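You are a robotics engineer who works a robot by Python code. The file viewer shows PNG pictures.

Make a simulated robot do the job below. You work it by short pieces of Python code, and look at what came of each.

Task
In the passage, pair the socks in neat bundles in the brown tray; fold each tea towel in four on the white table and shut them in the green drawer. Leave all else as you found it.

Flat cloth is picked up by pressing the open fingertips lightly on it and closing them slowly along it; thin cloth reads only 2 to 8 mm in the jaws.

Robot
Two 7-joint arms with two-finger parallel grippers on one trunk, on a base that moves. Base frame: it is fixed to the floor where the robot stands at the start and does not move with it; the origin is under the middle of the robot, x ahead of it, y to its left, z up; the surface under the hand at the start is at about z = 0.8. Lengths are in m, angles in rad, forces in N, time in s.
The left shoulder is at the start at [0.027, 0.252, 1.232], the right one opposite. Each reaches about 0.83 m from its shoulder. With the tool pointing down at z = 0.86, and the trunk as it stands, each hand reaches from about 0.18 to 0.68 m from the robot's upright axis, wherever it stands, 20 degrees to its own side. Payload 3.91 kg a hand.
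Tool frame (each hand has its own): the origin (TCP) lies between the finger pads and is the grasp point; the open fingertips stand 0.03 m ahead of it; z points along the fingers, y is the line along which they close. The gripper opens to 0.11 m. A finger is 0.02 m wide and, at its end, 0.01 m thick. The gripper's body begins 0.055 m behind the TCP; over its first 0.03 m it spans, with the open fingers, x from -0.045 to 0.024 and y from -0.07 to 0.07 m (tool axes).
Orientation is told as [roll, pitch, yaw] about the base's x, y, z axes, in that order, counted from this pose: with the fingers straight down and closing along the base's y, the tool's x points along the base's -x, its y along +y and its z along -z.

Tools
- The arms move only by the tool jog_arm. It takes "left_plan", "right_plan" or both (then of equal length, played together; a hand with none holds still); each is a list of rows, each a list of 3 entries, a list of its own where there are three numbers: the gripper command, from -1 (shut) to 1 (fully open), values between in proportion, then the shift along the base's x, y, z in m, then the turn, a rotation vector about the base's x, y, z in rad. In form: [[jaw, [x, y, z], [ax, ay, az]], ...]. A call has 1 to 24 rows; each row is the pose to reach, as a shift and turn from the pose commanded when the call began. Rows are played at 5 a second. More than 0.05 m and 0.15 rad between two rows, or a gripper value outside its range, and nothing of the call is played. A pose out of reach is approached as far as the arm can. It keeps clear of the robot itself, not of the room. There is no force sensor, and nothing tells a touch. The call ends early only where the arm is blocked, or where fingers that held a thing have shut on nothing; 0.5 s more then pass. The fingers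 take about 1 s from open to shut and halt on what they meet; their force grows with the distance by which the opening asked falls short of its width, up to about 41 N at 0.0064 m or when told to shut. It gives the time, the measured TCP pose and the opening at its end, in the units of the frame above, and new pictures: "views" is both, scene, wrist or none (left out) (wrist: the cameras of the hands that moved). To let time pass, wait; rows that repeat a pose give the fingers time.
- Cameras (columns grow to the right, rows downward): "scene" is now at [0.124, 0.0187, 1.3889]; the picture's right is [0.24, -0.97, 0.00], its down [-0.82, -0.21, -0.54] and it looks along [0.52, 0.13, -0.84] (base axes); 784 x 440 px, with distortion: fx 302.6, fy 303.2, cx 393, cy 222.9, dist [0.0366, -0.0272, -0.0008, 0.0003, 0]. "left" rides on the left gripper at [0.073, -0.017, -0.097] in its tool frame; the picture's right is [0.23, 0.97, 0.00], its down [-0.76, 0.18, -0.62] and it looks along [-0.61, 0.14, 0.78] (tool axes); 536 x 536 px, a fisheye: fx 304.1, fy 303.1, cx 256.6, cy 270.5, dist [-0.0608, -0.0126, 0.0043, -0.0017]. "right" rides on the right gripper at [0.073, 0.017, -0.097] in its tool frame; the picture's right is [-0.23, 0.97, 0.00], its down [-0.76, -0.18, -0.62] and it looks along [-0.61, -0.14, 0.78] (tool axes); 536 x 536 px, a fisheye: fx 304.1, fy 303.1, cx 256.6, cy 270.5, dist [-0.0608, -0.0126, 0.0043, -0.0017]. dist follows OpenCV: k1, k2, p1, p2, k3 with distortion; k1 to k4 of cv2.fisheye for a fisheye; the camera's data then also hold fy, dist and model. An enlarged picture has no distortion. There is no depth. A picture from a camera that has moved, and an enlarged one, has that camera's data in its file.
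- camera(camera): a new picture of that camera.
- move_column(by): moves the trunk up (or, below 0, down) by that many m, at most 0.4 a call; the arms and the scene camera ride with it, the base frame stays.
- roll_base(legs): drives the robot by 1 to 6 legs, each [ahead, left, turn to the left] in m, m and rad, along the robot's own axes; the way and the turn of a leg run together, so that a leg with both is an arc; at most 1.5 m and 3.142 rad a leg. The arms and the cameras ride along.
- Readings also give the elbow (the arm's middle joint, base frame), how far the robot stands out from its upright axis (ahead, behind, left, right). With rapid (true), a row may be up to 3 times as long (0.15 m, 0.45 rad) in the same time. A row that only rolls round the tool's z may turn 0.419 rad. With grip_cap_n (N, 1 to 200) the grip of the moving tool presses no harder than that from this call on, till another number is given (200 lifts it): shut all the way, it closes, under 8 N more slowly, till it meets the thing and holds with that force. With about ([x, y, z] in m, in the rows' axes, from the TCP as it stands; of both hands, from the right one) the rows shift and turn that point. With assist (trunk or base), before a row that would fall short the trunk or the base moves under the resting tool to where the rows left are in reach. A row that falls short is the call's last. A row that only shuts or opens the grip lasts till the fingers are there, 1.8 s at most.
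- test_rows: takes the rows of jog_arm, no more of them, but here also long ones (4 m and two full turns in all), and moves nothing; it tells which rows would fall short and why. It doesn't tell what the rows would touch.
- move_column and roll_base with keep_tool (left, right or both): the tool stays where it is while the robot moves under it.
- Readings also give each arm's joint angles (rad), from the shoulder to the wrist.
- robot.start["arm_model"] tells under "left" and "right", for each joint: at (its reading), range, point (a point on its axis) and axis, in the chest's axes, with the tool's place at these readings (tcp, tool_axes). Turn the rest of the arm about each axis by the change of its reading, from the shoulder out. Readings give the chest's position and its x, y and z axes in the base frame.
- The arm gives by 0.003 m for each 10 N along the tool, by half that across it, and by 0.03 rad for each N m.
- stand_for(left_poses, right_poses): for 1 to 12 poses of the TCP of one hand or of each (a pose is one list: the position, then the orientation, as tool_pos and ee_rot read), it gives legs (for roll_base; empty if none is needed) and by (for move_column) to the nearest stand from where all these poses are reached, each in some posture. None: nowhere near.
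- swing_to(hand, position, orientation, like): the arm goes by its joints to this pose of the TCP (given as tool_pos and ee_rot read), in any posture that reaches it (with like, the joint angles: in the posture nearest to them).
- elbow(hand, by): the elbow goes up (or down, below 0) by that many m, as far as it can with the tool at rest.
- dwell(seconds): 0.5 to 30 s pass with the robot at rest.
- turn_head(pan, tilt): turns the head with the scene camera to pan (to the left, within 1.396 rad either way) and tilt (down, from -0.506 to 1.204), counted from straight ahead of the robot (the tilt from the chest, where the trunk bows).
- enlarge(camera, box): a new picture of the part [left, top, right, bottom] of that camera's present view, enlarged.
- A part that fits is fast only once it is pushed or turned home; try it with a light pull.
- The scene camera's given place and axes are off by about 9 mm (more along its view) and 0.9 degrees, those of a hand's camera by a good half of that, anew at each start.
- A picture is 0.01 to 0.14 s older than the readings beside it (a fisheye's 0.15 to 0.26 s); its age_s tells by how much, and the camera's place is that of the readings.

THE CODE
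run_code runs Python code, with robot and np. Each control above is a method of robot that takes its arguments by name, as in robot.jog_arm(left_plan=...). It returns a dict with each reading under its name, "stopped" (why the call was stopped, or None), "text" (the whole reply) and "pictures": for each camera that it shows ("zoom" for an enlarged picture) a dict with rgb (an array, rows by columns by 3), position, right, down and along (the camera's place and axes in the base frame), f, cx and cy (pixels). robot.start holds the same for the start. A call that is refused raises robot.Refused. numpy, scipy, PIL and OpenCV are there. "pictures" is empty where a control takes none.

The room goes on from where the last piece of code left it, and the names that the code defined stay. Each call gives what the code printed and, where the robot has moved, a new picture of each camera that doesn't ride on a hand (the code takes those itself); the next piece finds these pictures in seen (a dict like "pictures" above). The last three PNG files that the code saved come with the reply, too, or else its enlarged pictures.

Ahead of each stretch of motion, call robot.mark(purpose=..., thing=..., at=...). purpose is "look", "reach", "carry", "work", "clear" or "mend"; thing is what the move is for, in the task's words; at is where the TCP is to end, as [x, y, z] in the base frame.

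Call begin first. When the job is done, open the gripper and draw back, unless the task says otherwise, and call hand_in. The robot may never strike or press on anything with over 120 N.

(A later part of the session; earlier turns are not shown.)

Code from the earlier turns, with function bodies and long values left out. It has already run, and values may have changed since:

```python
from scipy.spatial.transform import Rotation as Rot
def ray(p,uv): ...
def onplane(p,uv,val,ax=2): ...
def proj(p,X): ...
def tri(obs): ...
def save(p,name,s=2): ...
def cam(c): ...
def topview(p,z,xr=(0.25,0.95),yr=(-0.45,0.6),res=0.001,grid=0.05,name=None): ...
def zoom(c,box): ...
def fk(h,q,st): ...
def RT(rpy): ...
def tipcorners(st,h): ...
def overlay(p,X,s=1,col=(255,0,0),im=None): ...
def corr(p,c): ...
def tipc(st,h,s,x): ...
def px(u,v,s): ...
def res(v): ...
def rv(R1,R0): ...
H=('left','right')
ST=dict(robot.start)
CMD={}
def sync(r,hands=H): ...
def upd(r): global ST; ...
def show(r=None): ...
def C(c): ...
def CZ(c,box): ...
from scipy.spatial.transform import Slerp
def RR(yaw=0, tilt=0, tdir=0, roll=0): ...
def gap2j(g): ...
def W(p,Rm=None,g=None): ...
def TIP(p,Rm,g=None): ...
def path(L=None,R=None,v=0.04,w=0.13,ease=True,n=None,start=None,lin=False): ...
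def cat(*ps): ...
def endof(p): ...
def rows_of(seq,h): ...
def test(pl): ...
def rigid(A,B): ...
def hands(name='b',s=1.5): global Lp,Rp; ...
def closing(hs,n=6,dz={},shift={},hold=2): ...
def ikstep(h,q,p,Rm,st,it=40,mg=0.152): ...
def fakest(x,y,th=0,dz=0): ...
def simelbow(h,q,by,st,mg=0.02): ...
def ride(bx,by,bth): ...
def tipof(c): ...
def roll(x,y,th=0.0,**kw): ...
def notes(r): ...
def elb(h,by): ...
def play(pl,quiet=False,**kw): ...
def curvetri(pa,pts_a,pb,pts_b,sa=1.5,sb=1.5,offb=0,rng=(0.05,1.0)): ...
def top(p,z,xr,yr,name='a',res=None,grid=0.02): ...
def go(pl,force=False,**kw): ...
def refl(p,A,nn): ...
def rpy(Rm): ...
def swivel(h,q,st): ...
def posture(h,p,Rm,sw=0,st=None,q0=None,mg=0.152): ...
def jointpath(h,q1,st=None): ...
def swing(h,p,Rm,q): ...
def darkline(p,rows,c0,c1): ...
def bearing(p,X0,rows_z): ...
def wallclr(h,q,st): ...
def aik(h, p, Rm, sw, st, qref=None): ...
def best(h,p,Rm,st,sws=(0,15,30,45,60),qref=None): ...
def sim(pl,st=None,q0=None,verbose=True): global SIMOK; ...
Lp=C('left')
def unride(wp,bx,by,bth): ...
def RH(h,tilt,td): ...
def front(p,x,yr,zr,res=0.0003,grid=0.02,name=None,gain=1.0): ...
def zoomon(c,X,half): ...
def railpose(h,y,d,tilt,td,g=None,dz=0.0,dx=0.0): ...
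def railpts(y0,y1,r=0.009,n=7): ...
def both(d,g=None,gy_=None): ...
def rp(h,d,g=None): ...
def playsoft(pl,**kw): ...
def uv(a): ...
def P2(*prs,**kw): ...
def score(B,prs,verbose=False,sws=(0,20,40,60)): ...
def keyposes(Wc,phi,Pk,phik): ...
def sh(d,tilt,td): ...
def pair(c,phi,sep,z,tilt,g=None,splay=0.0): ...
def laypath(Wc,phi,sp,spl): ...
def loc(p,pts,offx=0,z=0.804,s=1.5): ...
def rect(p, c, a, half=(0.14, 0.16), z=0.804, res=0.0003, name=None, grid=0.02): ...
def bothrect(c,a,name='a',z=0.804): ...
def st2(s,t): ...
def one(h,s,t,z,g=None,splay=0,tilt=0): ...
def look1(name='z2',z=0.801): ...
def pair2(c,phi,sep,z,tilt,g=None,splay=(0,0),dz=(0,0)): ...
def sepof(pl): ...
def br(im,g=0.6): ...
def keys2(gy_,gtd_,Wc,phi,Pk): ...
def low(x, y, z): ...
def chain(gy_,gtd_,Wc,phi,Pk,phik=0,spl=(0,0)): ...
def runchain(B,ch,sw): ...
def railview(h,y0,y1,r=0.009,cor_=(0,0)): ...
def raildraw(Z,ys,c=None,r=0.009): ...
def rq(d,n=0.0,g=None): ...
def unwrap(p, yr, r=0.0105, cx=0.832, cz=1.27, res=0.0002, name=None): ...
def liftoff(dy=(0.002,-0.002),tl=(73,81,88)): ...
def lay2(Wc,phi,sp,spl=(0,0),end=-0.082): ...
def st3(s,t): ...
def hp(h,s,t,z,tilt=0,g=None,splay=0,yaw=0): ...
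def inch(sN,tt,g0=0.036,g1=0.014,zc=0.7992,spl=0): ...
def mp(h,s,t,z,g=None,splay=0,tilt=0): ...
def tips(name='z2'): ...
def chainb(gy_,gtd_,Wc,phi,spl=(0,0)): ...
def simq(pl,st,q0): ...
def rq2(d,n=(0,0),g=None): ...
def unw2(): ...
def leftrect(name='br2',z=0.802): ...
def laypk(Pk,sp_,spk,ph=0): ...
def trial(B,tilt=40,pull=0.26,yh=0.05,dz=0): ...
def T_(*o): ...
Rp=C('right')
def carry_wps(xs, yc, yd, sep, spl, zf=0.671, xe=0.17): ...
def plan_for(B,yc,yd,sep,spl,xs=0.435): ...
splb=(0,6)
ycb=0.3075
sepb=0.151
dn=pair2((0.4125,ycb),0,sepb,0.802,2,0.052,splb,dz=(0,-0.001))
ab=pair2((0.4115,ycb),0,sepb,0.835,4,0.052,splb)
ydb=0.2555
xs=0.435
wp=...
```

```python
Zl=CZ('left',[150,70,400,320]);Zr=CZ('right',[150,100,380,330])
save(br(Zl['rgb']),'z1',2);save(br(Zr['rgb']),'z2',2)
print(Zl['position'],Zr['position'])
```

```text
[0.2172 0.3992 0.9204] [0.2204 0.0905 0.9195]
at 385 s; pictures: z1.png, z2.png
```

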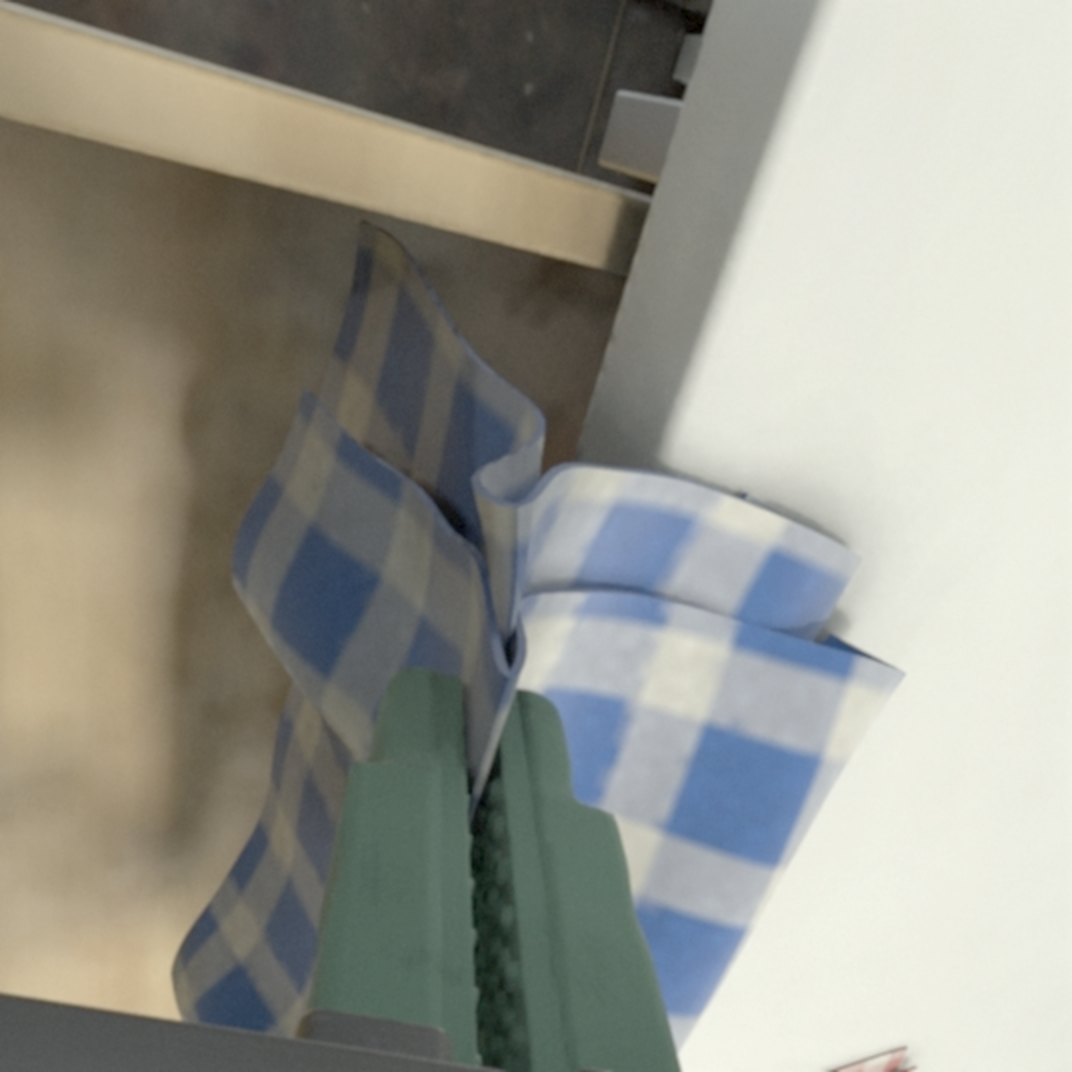

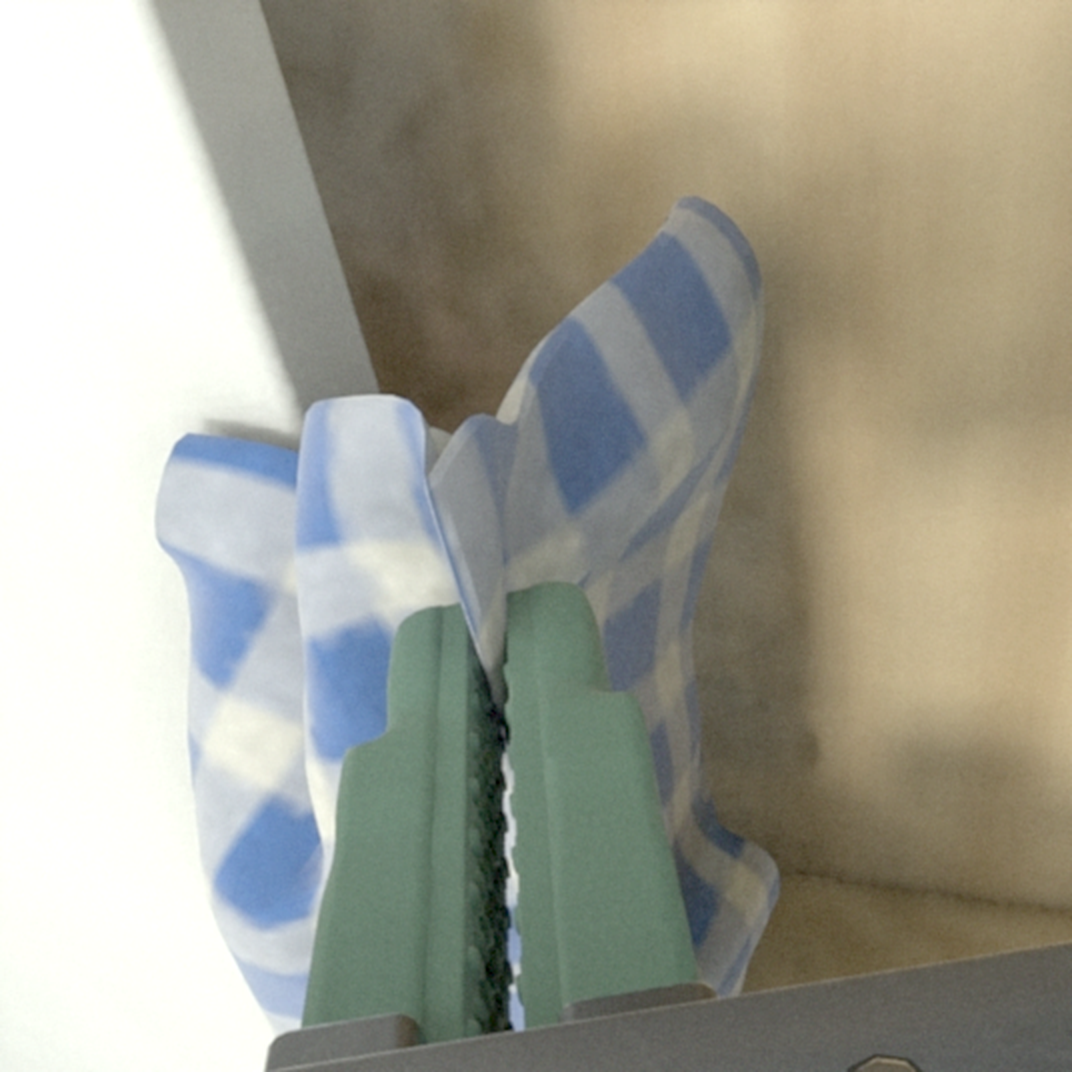

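```python
k=0.5
print('crease-end bottom corner');T_((Zl,(178,975)),(Zr,(720,215)))
print('hem outer bulge');T_((Zl,(236,570)),(Zr,(776,878)))
for z in (0.72,0.71,0.70):
    print(z,onplane(Zl,np.array([(365,222),(308,395),(236,570),(178,975)])/2,z).round(3).tolist())
print('flap on table',onplane(Zl,np.array([(858,558),(903,675),(690,1020)])/2,0.803).round(3).tolist(),onplane(Zr,np.array([(180,437),(215,890)])/2,0.808).round(3).tolist())
```

```text
crease-end bottom corner
[0.2804 0.1664 0.6993] [0.0035 0.0035]
hem outer bulge
[0.2748 0.3184 0.7283] [0.0011 0.0011]
0.72 [[0.293, 0.383, 0.72], [0.287, 0.352, 0.72], [0.276, 0.315, 0.72], [0.271, 0.189, 0.72]]
0.71 [[0.297, 0.382, 0.71], [0.29, 0.35, 0.71], [0.279, 0.311, 0.71], [0.274, 0.179, 0.71]]
0.7 [[0.301, 0.381, 0.7], [0.294, 0.348, 0.7], [0.282, 0.307, 0.7], [0.277, 0.168, 0.7]]
flap on table [[0.36, 0.359, 0.803], [0.389, 0.337, 0.803], [0.386, 0.235, 0.803]] [[0.328, 0.15, 0.808], [0.373, 0.253, 0.808]]
at 385 s; pictures: none, as the robot has not moved
```

```python
ydb=0.251;zf=0.671;xe=0.167
wp=[pair2((0.281,ydb+0.001),0,sepb,0.782,23,None,splb),pair2((0.245,ydb),0,sepb,0.752,20,None,splb),pair2((0.203,ydb),0,sepb,0.715,17,None,splb),pair2((xe,ydb),0,sepb,zf+0.014,13,None,splb)]
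go(P2(*wp,v=0.022))
hands('b')
```

```text
sim left n 10 wall clr 0.099 @ 9 elb y 0.36 0.364 zmin 0.925 maxerr 0.0001 q2min -0.03 q [-0.09  0.03 -0.35  1.79 -0.07 -1.35 -1.45]
 sim right n 10 wall clr 0.172 @ 5 elb y -0.152 -0.148 zmin 0.945 maxerr 0.0002 q2min 0.26 q [ 0.41  0.26 -1.28  1.67  0.12 -1.39 -0.08]
t 387.1 stopped None base [-0.089, 0.1305, 0.229] out [0.34, 0.28, 0.31, 0.37] chest [-0.1053, 0.1232, 1.2609]
  left [0.1606, 0.3265, 0.7136] [0.23, 0.0, -1.569] gap 0.0032 elb [-0.1879, 0.364, 0.9271] q [-0.091, 0.033, -0.347, 1.794, -0.07, -1.347, -1.45]
  right [0.1604, 0.1733, 0.714] [-0.227, -0.101, 1.593] gap 0.0034 elb [0.0779, -0.149, 0.9429] q [0.4, 0.251, -1.267, 1.67, 0.117, -1.393, -0.087]
   err left [ 0.0003  0.     -0.0006] [ 0.    -0.003  0.002]
   err right [ 0.0001  0.0009 -0.0001] [-0.001  0.001 -0.001]
at 387 s; pictures: scene, b.png
```

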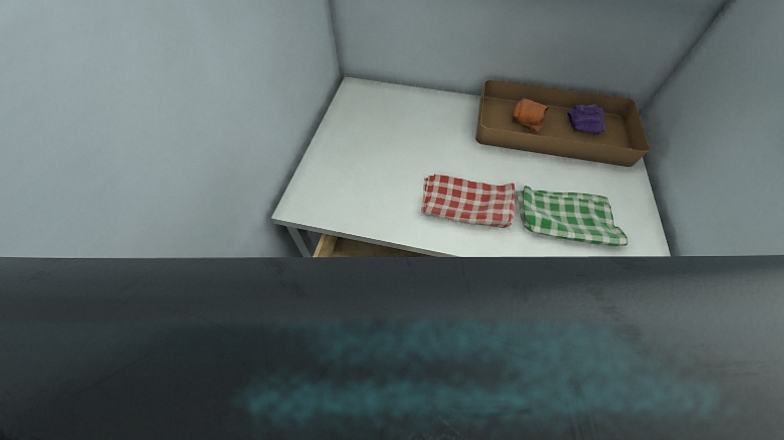

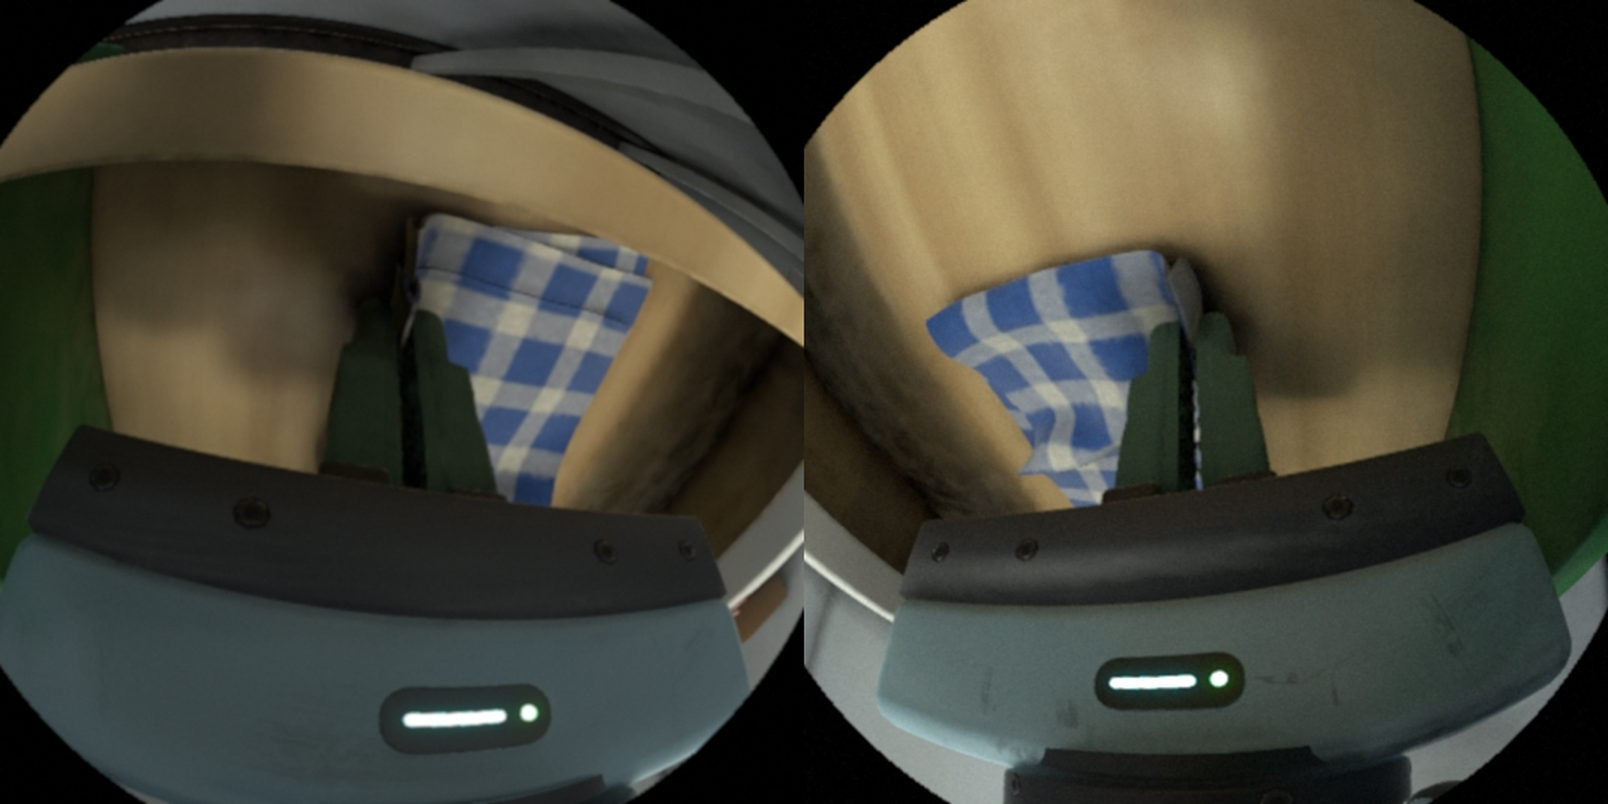

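```python
Zl=CZ('left',[240,110,460,350]);Zr=CZ('right',[60,140,300,350])
top(Zl,0.676,(0.12,0.33),(0.12,0.41),'z1');top(Zr,0.676,(0.12,0.33),(0.12,0.41),'z2')
print('panel foot',onplane(Lp,np.array([(92,200),(103,400)])/1.5,0.671).round(3),onplane(Rp,np.array([(1481-804,200),(1455-804,400)])/1.5,0.671).round(3))
```

```text
panel foot [[0.067 0.36  0.671]
 [0.065 0.283 0.671]] [[0.068 0.132 0.671]
 [0.068 0.219 0.671]]
at 387 s; pictures: z1.png, z2.png
```

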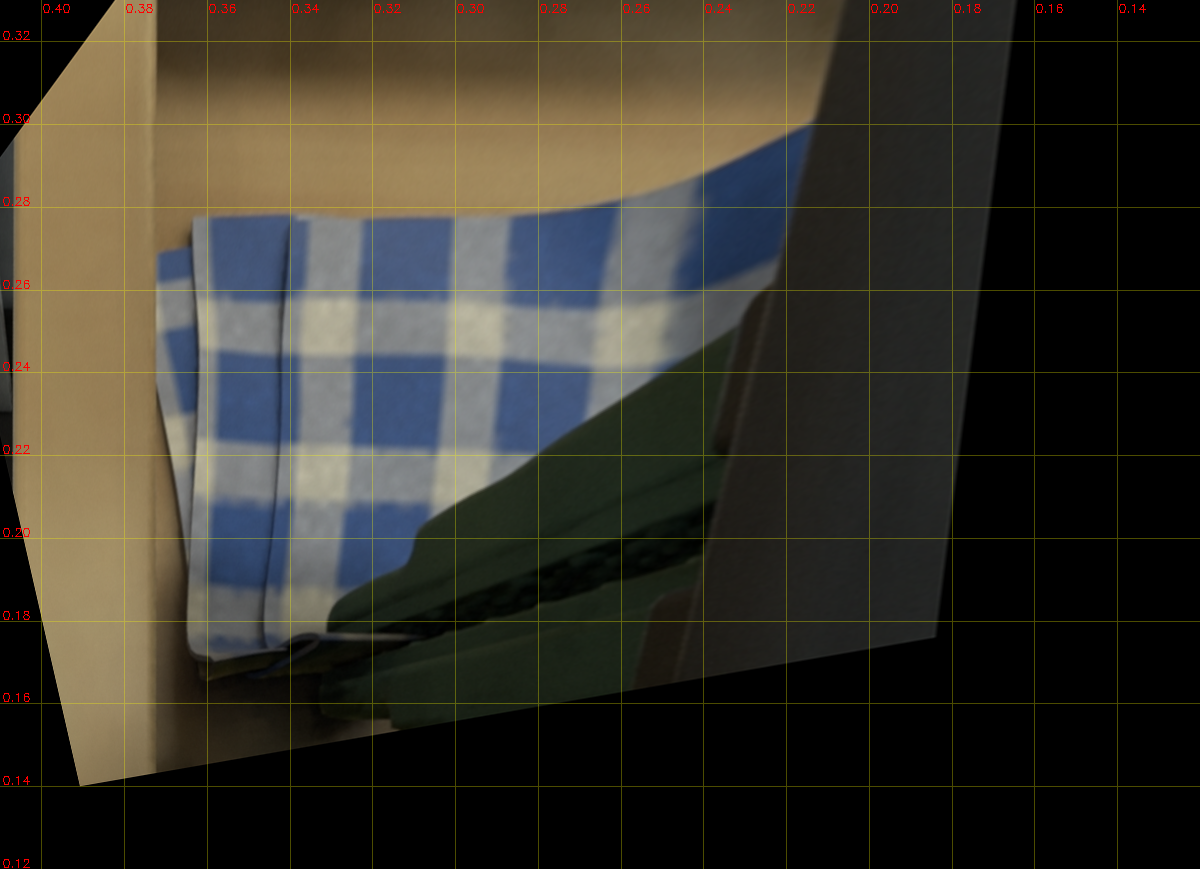

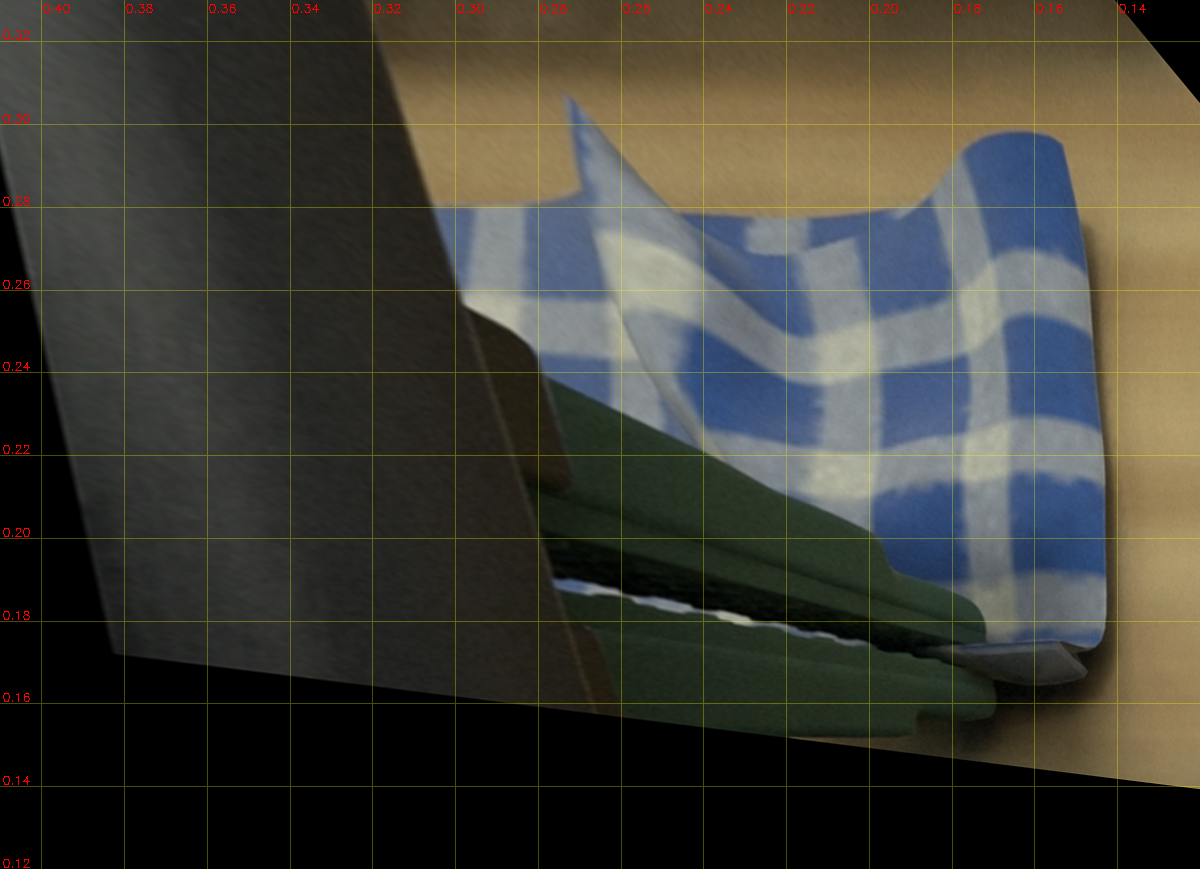

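```python
def release(xe,yd,sep,spl,zt):
    return [pair2((xe-0.006,yd),0,sep,zt+0.003,11,0.022,spl),pair2((xe-0.018,yd),0,sep,zt+0.011,7,0.032,spl),pair2((xe-0.03,yd),0,sep,zt+0.028,6,0.036,spl),pair2((xe-0.02,yd),0,sep,zt+0.065,10,0.04,spl)]
rl=release(xe,ydb,sepb,splb,zf+0.014)
up=pair2((0.225,ydb-0.02),0,sepb,0.80,20,0.05,(2,5))
robot.mark(purpose='clear',thing='blue tea towel',at=[float(x) for x in up['right'][0]])
pl=P2(*rl[:3],n=5,ease=False)
pl=cat(pl,P2(rl[3],up,v=0.035,start=endof(pl)))
go(pl)
hands('b')
```

```text
sim left n 10 wall clr 0.1 @ 0 elb y 0.351 0.363 zmin 0.925 maxerr 0.0002 q2min -0.03 q [ 0.03 -0.03 -0.38  2.02 -0.08 -1.59 -1.46]
 sim right n 10 wall clr 0.156 @ 9 elb y -0.168 -0.15 zmin 0.943 maxerr 0.0001 q2min 0.25 q [ 0.52  0.34 -1.2   1.99  0.15 -1.68 -0.12]
t 390.0 stopped None base [-0.0891, 0.1305, 0.229] out [0.38, 0.28, 0.31, 0.4] chest [-0.1053, 0.123, 1.261]
  left [0.2157, 0.3077, 0.8277] [0.349, -0.031, -1.583] gap 0.0482 elb [-0.1419, 0.367, 0.9241] q [0.047, 0.017, -0.414, 2.019, -0.045, -1.588, -1.407]
  right [0.215, 0.153, 0.8278] [-0.349, -0.08, 1.6] gap 0.0511 elb [0.123, -0.1681, 0.9651] q [0.532, 0.337, -1.208, 1.984, 0.162, -1.676, -0.113]
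   err left [ 0.001   0.0002 -0.0005] [ 0.002  0.    -0.   ]
   err right [ 0.0002  0.0001 -0.0003] [-0.002  0.001 -0.001]
at 390 s; pictures: scene, b.png
```

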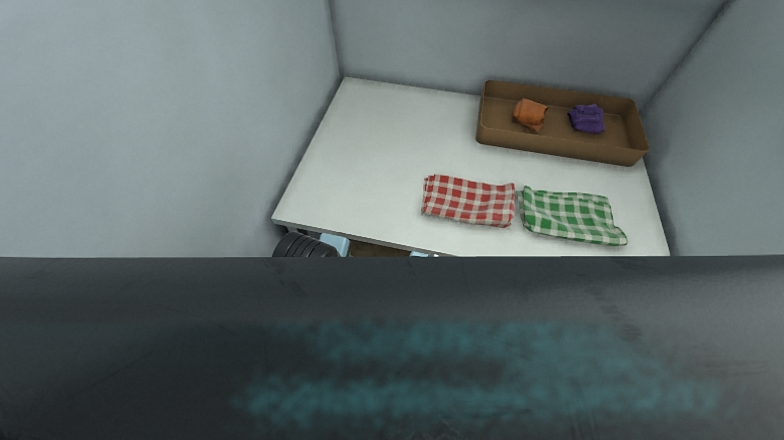

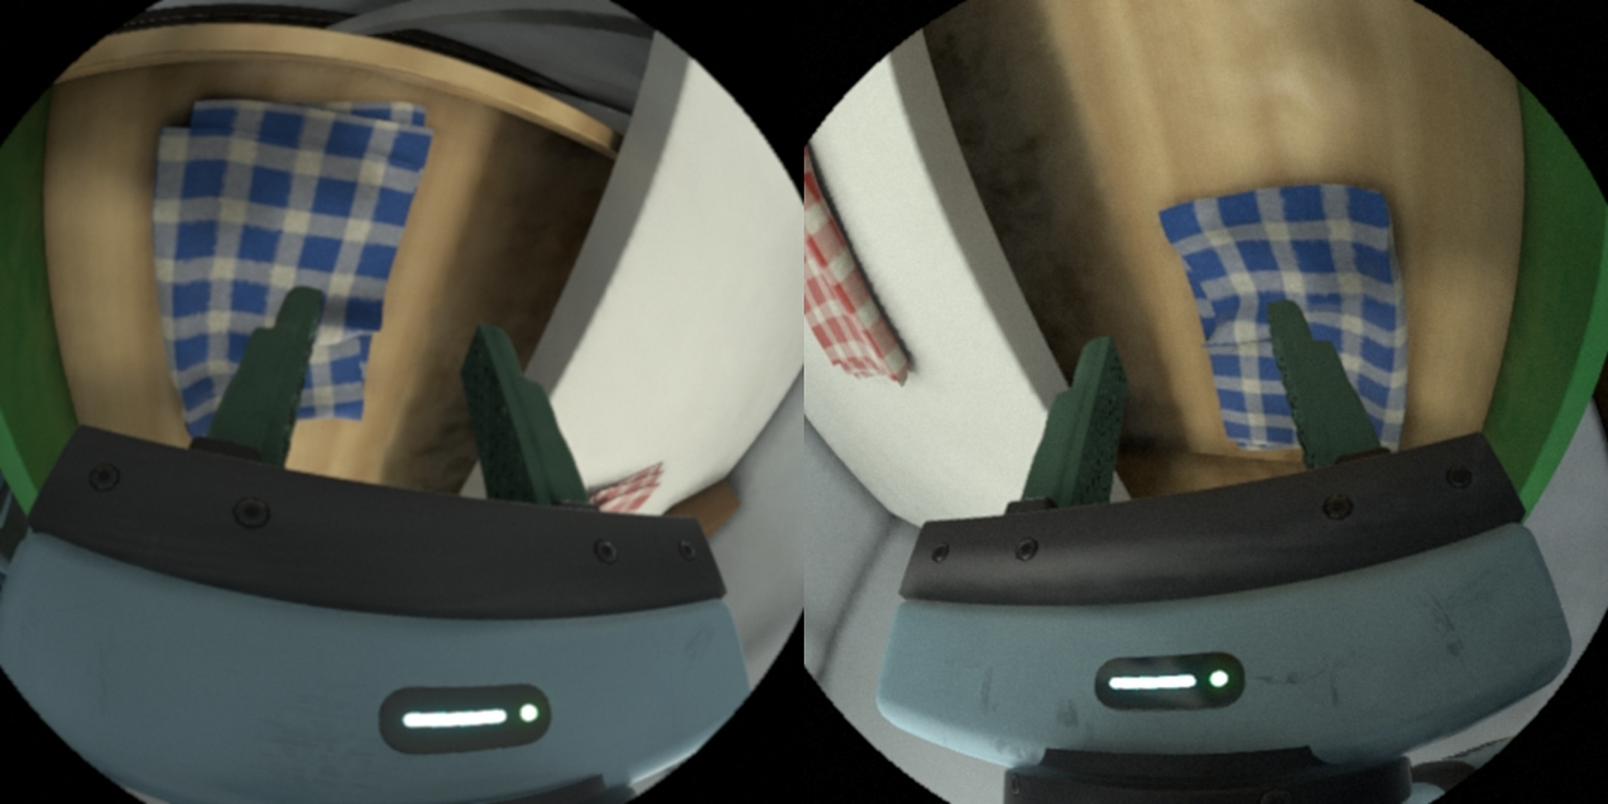

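```python
Zl=CZ('left',[70,50,320,310]);Zr=CZ('right',[210,100,430,320])
top(Zl,0.676,(0.10,0.32),(0.12,0.41),'z1');top(Zr,0.676,(0.10,0.32),(0.12,0.41),'z2');
```

```text
at 390 s; pictures: z1.png, z2.png
```

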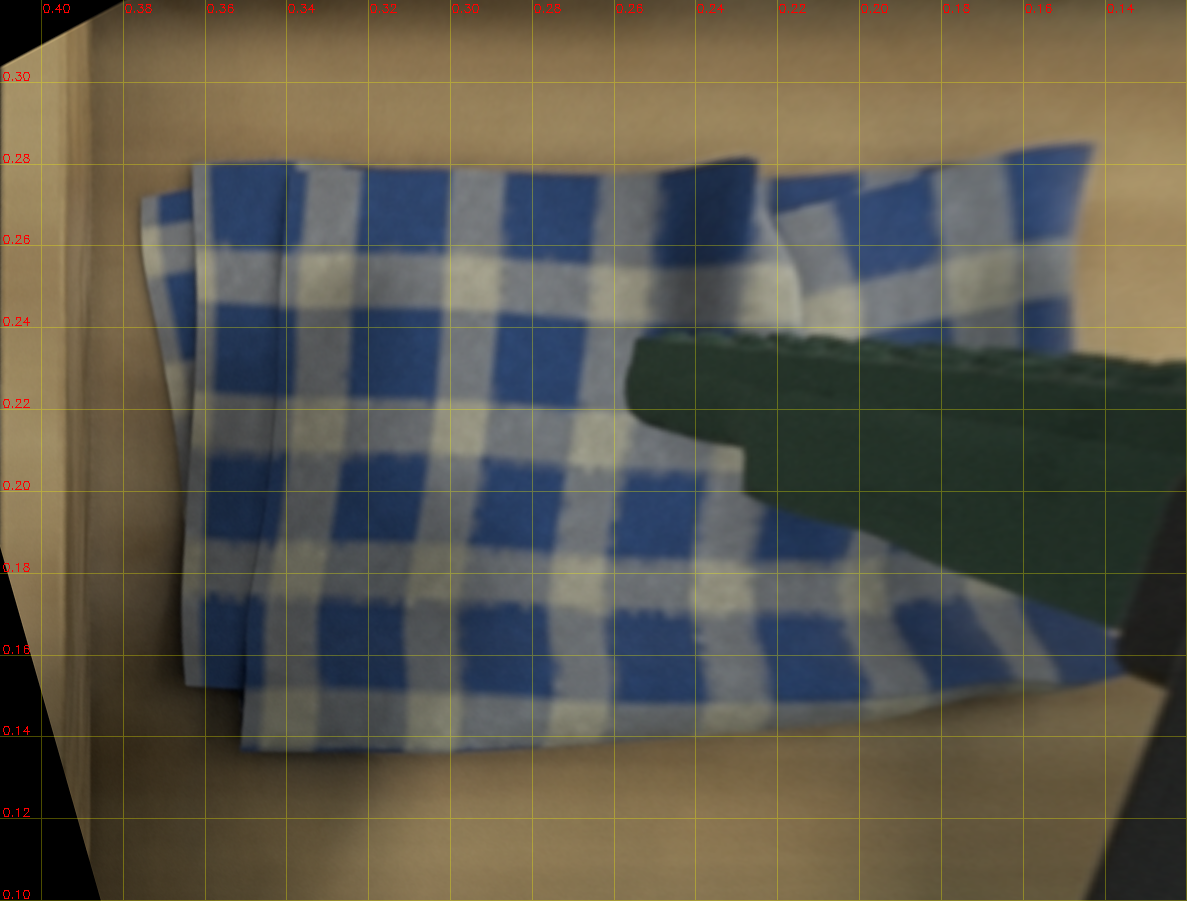

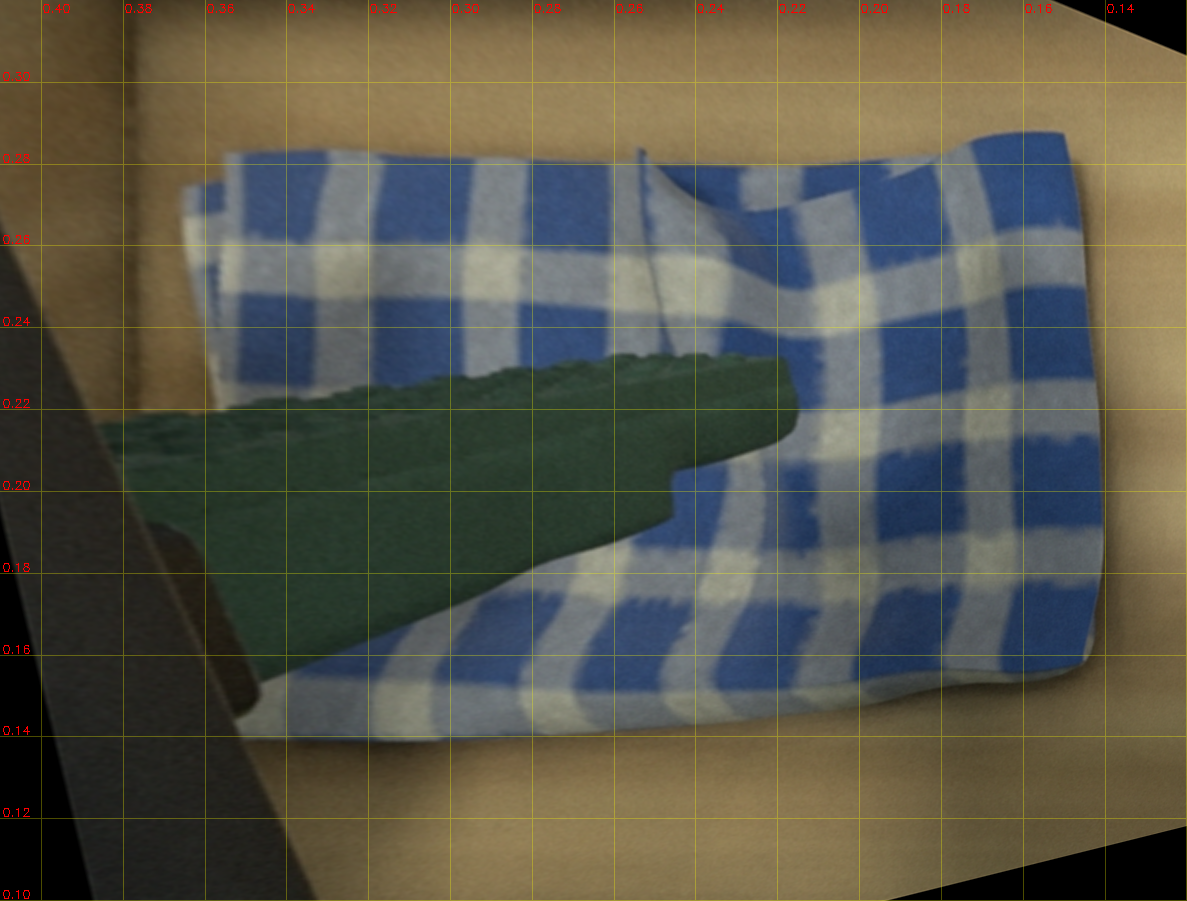

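```python
def goto_ready(B,yc,sep,spl,xr=0.40):
    pre=pair2((xr,yc),0,sep,0.865,14,0.05,spl)
    s0={h:unride((pre[h][0],pre[h][1],gap2j(0.05)),*B) for h in H}
    w={}
    for h in H:
        p0,R0=CMD[h];m=p0*0.6+s0[h][0]*0.4;m[2]=0.882
        w[h]=[(m,Slerp([0,1],Rot.from_matrix([R0,s0[h][1]]))(0.3).as_matrix(),None),(s0[h][0],s0[h][1],0.05)]
    return path(L=w['left'],R=w['right'],v=0.042),pre
Br=(-0.10,0.066,0.0);ycr=0.068;sepr=0.153;splr=(3,3)
p1,pre=goto_ready(Br,ycr,sepr,splr)
print([tipof(a).round(3).tolist() for a in p1['left']])
q,info=simq(p1,ST,{h:ST[h+'_joint angles'] for h in H});print(info)
st=fakest(*Br);s1={h:(pre[h][0],pre[h][1],0) for h in H}
p2=P2(pair2((0.412,ycr),0,sepr,0.80,2,None,splr),pair2((0.435,ycr),0,sepr,0.80,2,None,splr),start=s1)
q,info=simq(p2,st,q);print(info)
q,info=simq(P2(*carry_wps(0.435,ycr,ycr-0.012,sepr,splr),start=endof(p2)),st,q);print(info)
```

```text
[[0.237, 0.308, 0.815], [0.26, 0.31, 0.838], [0.284, 0.312, 0.853], [0.31, 0.314, 0.858], [0.337, 0.317, 0.863], [0.366, 0.319, 0.865], [0.38, 0.32, 0.865]]
{'left': ('clr 0.099', 'elb 0.099', 'err 0.0000', 'q4 1.52-2.02', 'q6 -1.78', 'body -0.05', 'sw', -3), 'right': ('clr 0.158', 'elb 0.158', 'err 0.0000', 'q4 1.50-1.99', 'q6 -1.73', 'body 0.47', 'sw', 48)}
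{'left': ('clr 0.161', 'elb 0.218', 'err 0.0002', 'q4 0.94-1.43', 'q6 -1.72', 'body -0.05', 'sw', -3), 'right': ('clr 0.080', 'elb 0.080', 'err 0.0002', 'q4 0.91-1.41', 'q6 -1.54', 'body 0.32', 'sw', 47)}
{'left': ('clr 0.161', 'elb 0.175', 'err 0.0000', 'q4 1.07-2.08', 'q6 -1.71', 'body -0.04', 'sw', -14), 'right': ('clr 0.008', 'elb 0.008', 'err 0.0000', 'q4 1.05-2.10', 'q6 -1.67', 'body 0.36', 'sw', 43)}
at 390 s; pictures: none, as the robot has not moved
```

```python
robot.mark(purpose='reach',thing='red tea towel',at=[float(x) for x in pre['right'][0]])
go(p1)
q,e,m=aik('right',CMD['right'][0],CMD['right'][1],12,ST,ST['right_joint angles'])
dz=fk('right',q,ST)[2][3][2]-fk('right',np.array(ST['right_joint angles']),ST)[2][3][2]
print('swivels',[round(swivel(h,np.array(ST[h+'_joint angles']),ST)) for h in H],'dz',dz,q.round(2))
for sw in (0,10,20,30,40):
    q,e,m=aik('right',CMD['right'][0],CMD['right'][1],sw,ST,ST['right_joint angles']);print(sw,fk('right',q,ST)[2][3].round(3),q.round(2))
```

```text
sim left n 7 wall clr 0.099 @ 0 elb y 0.343 0.364 zmin 0.925 maxerr 0.0 q2min -0.19 q [ 0.58 -0.19 -0.27  1.52 -0.07 -1.75 -1.28]
 sim right n 7 wall clr 0.158 @ 0 elb y -0.166 -0.124 zmin 0.97 maxerr 0.0 q2min 0.27 q [ 0.92  0.27 -0.99  1.5   0.63 -1.57 -0.66]
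t 392.0 stopped None base [-0.0891, 0.1305, 0.229] out [0.54, 0.28, 0.32, 0.39] chest [-0.1061, 0.1229, 1.2614]
  left [0.3734, 0.3201, 0.8937] [0.241, -0.047, -1.36] gap 0.0482 elb [0.0361, 0.3451, 0.9791] q [0.583, -0.182, -0.279, 1.51, -0.063, -1.751, -1.278]
  right [0.4085, 0.1688, 0.8939] [-0.244, -0.052, 1.813] gap 0.0511 elb [0.2229, -0.1219, 1.0401] q [0.918, 0.26, -0.983, 1.497, 0.621, -1.573, -0.668]
   err left [ 0.0008 -0.0002 -0.0004] [ 0.003  0.004 -0.006]
   err right [ 0.0004  0.0005 -0.0002] [0.001 0.001 0.001]
swivels [-2, 48] dz -0.05612448887278809 [ 0.65 -0.04 -0.48  1.5   0.14 -1.74 -1.07]
0 [ 0.123 -0.015  0.98 ] [ 0.59 -0.17 -0.32  1.5  -0.04 -1.75 -1.22]
10 [ 0.143 -0.043  0.982] [ 0.64 -0.06 -0.45  1.5   0.11 -1.74 -1.1 ]
20 [ 0.164 -0.069  0.991] [ 0.69  0.04 -0.58  1.5   0.25 -1.72 -0.98]
30 [ 0.185 -0.091  1.004] [ 0.76  0.13 -0.72  1.5   0.39 -1.68 -0.86]
40 [ 0.207 -0.111  1.023] [ 0.84  0.21 -0.86  1.5   0.52 -1.63 -0.75]
at 392 s; pictures: scene
```

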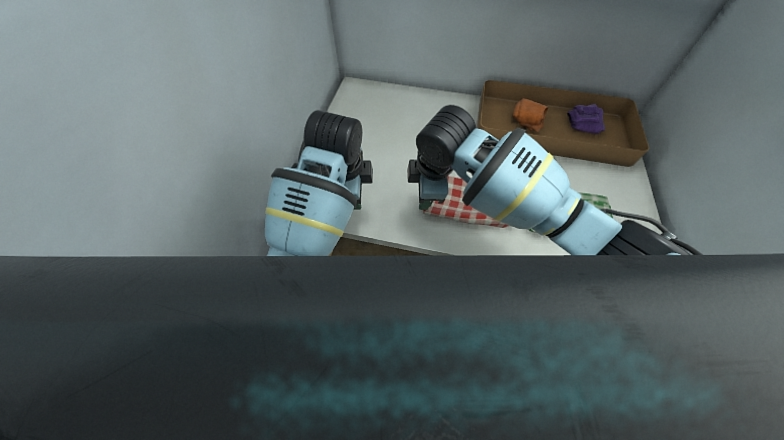

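```python
elb('right',-0.054)
r=roll(*Br)
hands('b',1.0)
Zl=CZ('left',[200,100,430,330]);Zr=CZ('right',[80,110,310,330])
top(Zl,0.81,(0.36,0.50),(0.06,0.21),'z1',grid=0.01);top(Zr,0.81,(0.36,0.50),(-0.08,0.07),'z2',grid=0.01);
```

```text
elbow right [0.1671, -0.0701, 0.992] [0.7, 0.045, -0.593, 1.499, 0.264, -1.716, -0.963] out [0.54, 0.28, 0.32, 0.32]
t 395.7 stopped None base [-0.1029, 0.0676, 0.004] out [0.54, 0.28, 0.31, 0.32] chest [-0.117, 0.062, 1.261]
  left [0.3939, 0.1482, 0.8941] [0.243, -0.047, -1.576] gap 0.0482 elb [0.0781, 0.2679, 0.9782] q [0.606, -0.112, -0.358, 1.515, 0.024, -1.754, -1.192]
  right [0.3943, -0.0081, 0.8937] [-0.244, -0.051, 1.585] gap 0.0511 elb [0.1048, -0.1871, 0.991] q [0.702, 0.047, -0.595, 1.501, 0.264, -1.716, -0.962]
at 396 s; pictures: scene, b.png, z1.png, z2.png
```

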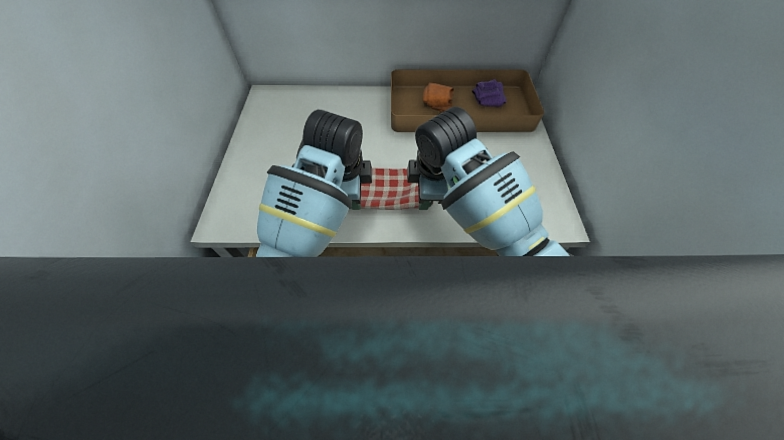

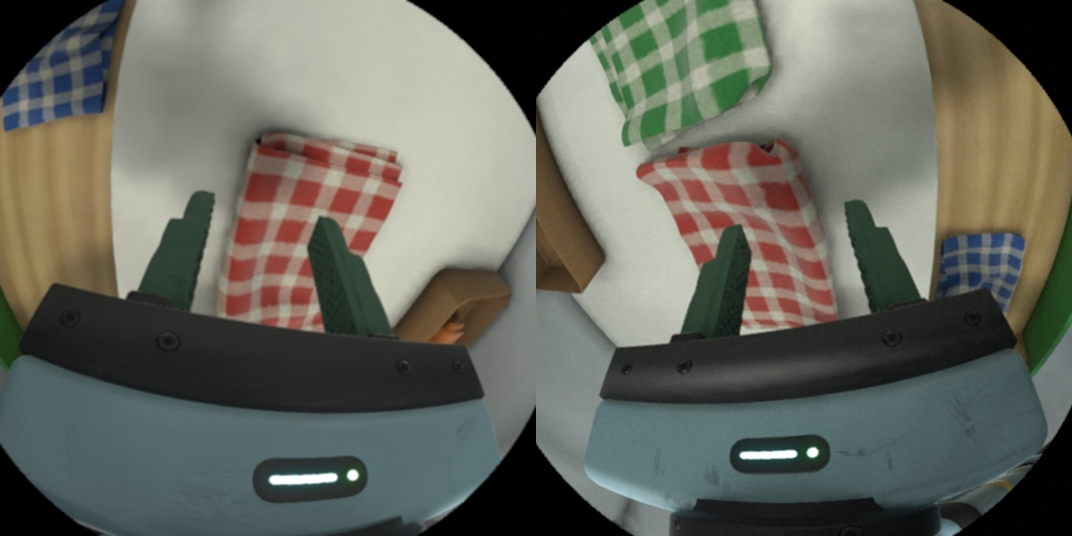

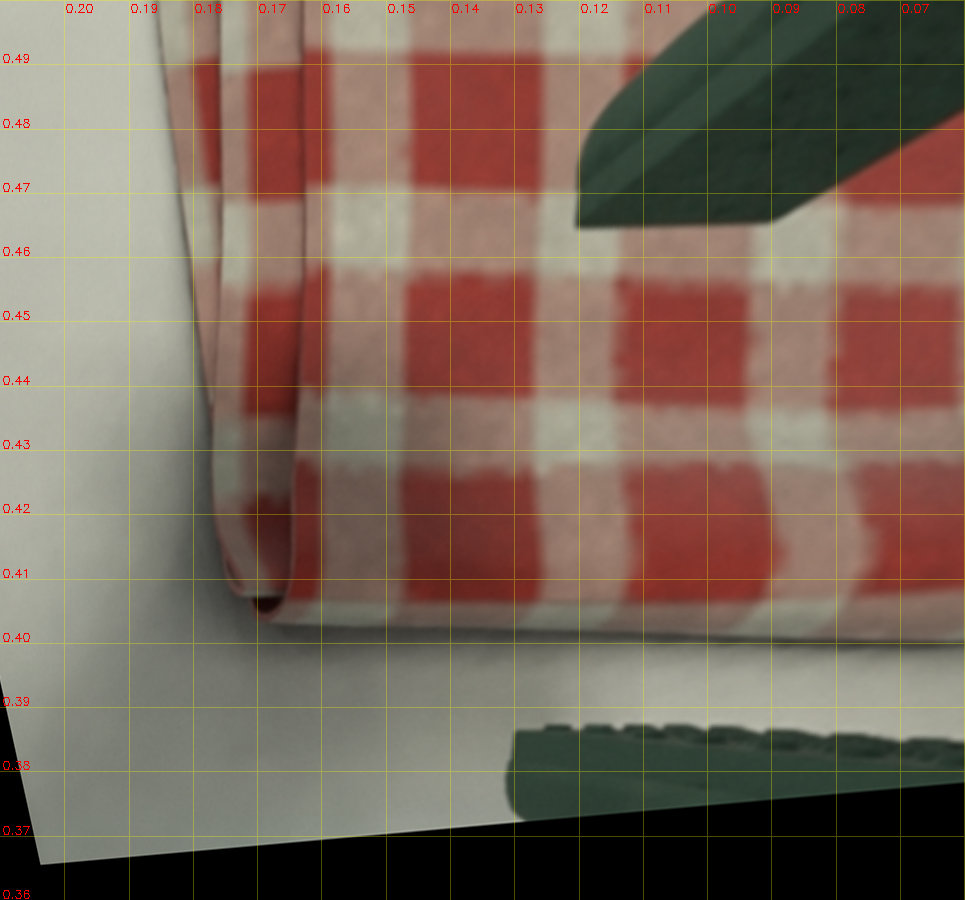

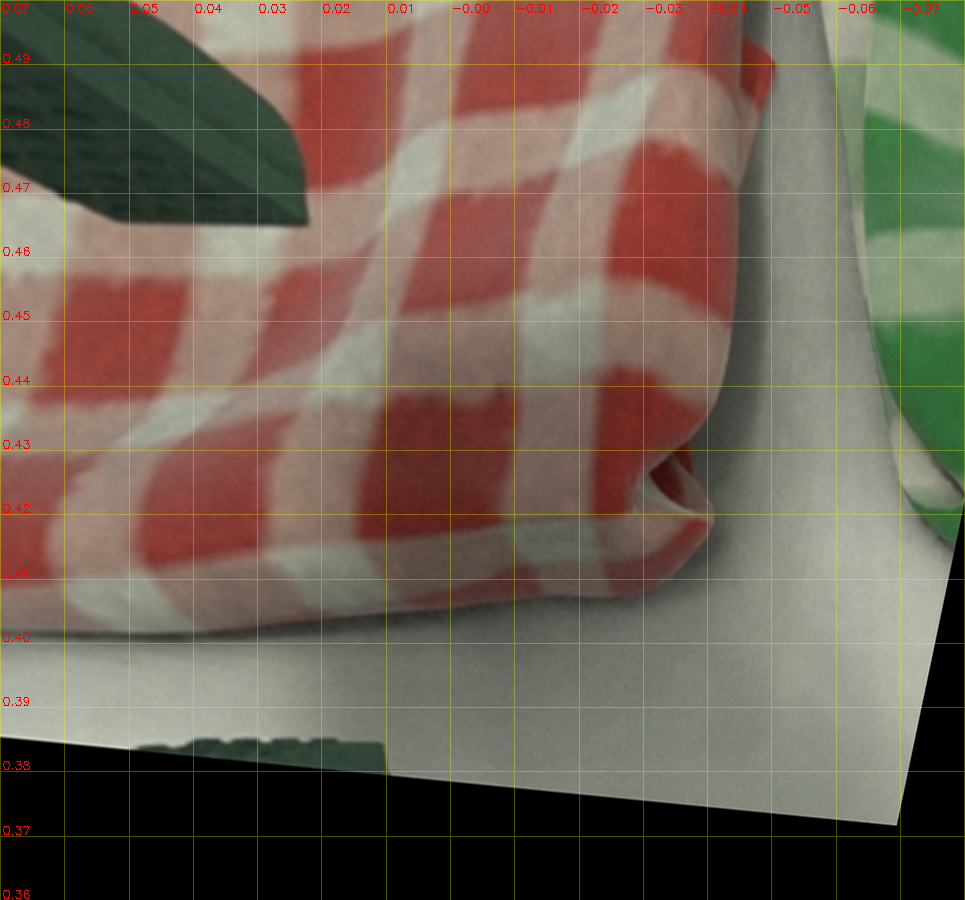

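```python
ycr=0.066;sepr=0.153
dn=pair2((0.4135,ycr),0,sepr,0.802,2,0.05,splr,dz=(0.0003,-0.0012))
ab=pair2((0.4125,ycr),0,sepr,0.835,4,0.05,splr)
robot.mark(purpose='reach',thing='red tea towel',at=[float(x) for x in dn['right'][0]])
go(P2(ab,dn,v=0.022))
tips()
```

```text
sim left n 5 wall clr 0.161 @ 0 elb y 0.255 0.264 zmin 0.986 maxerr 0.0001 q2min -0.16 q [ 0.75 -0.16 -0.3   1.08  0.09 -1.66 -1.23]
 sim right n 5 wall clr 0.141 @ 0 elb y -0.183 -0.164 zmin 0.997 maxerr 0.0001 q2min -0.03 q [ 0.81 -0.03 -0.56  1.08  0.35 -1.62 -1.06]
t 397.4 stopped None base [-0.1029, 0.0675, 0.004] out [0.57, 0.28, 0.32, 0.32] chest [-0.1176, 0.0625, 1.2614]
  left [0.4126, 0.1443, 0.8337] [0.04, -0.051, -1.574] gap 0.0509 elb [0.1152, 0.2562, 1.0081] q [0.747, -0.152, -0.312, 1.086, 0.094, -1.663, -1.223]
  right [0.4127, -0.0112, 0.8326] [-0.042, -0.05, 1.574] gap 0.0513 elb [0.1319, -0.1639, 1.0149] q [0.806, -0.024, -0.564, 1.086, 0.353, -1.623, -1.058]
   err left [0.0001 0.0002 0.0015] [ 0.001 -0.005 -0.001]
   err right [0.0002 0.0009 0.0019] [-0.002 -0.007  0.001]
at 397 s; pictures: scene, z2.png
```

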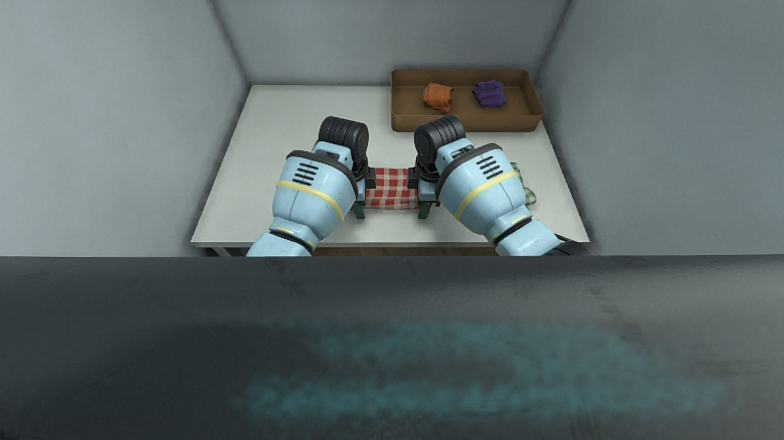

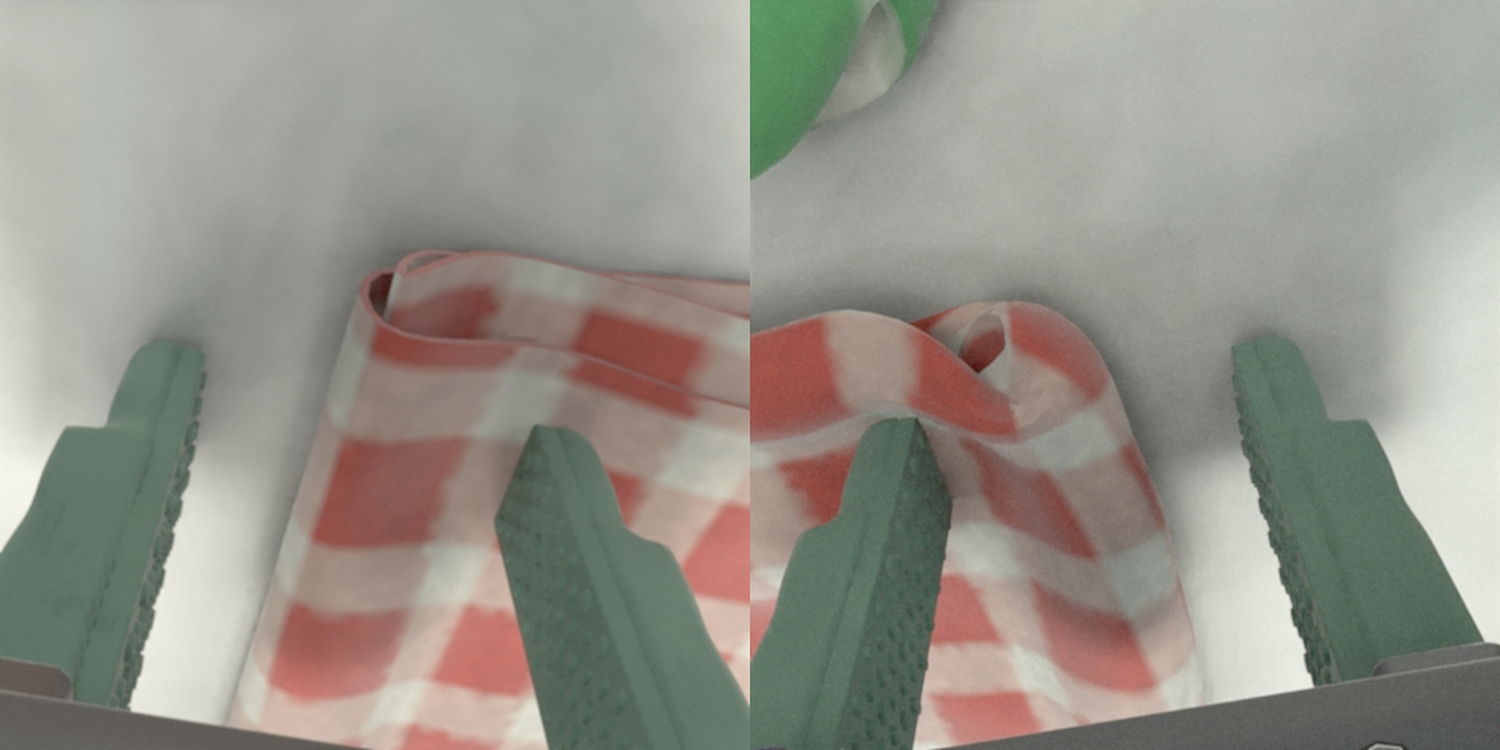

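```python
go(closing(H,n=7,shift={h:[0.022,0,0] for h in H}))
tips()
```

```text
sim left n 8 wall clr 0.16 @ 0 elb y 0.252 0.255 zmin 1.011 maxerr 0.0001 q2min -0.17 q [ 0.84 -0.17 -0.3   0.93  0.11 -1.6  -1.24]
 sim right n 8 wall clr 0.147 @ 0 elb y -0.163 -0.154 zmin 1.019 maxerr 0.0001 q2min -0.06 q [ 0.88 -0.06 -0.55  0.92  0.36 -1.56 -1.1 ]
t 399.2 stopped None base [-0.1029, 0.0675, 0.004] out [0.59, 0.28, 0.32, 0.31] chest [-0.1176, 0.0625, 1.2613]
  left [0.4343, 0.1427, 0.8355] [0.038, -0.054, -1.573] gap 0.0112 elb [0.1348, 0.2518, 1.0281] q [0.834, -0.166, -0.298, 0.942, 0.11, -1.604, -1.234]
  right [0.4344, -0.0107, 0.8339] [-0.037, -0.056, 1.572] gap 0.0038 elb [0.15, -0.154, 1.0339] q [0.885, -0.054, -0.552, 0.937, 0.365, -1.567, -1.093]
   err left [-0.0002 -0.0014  0.0033] [-0.002 -0.003 -0.   ]
   err right [-0.0001  0.0014  0.0032] [ 0.004 -0.002 -0.001]
at 399 s; pictures: scene, z2.png
```

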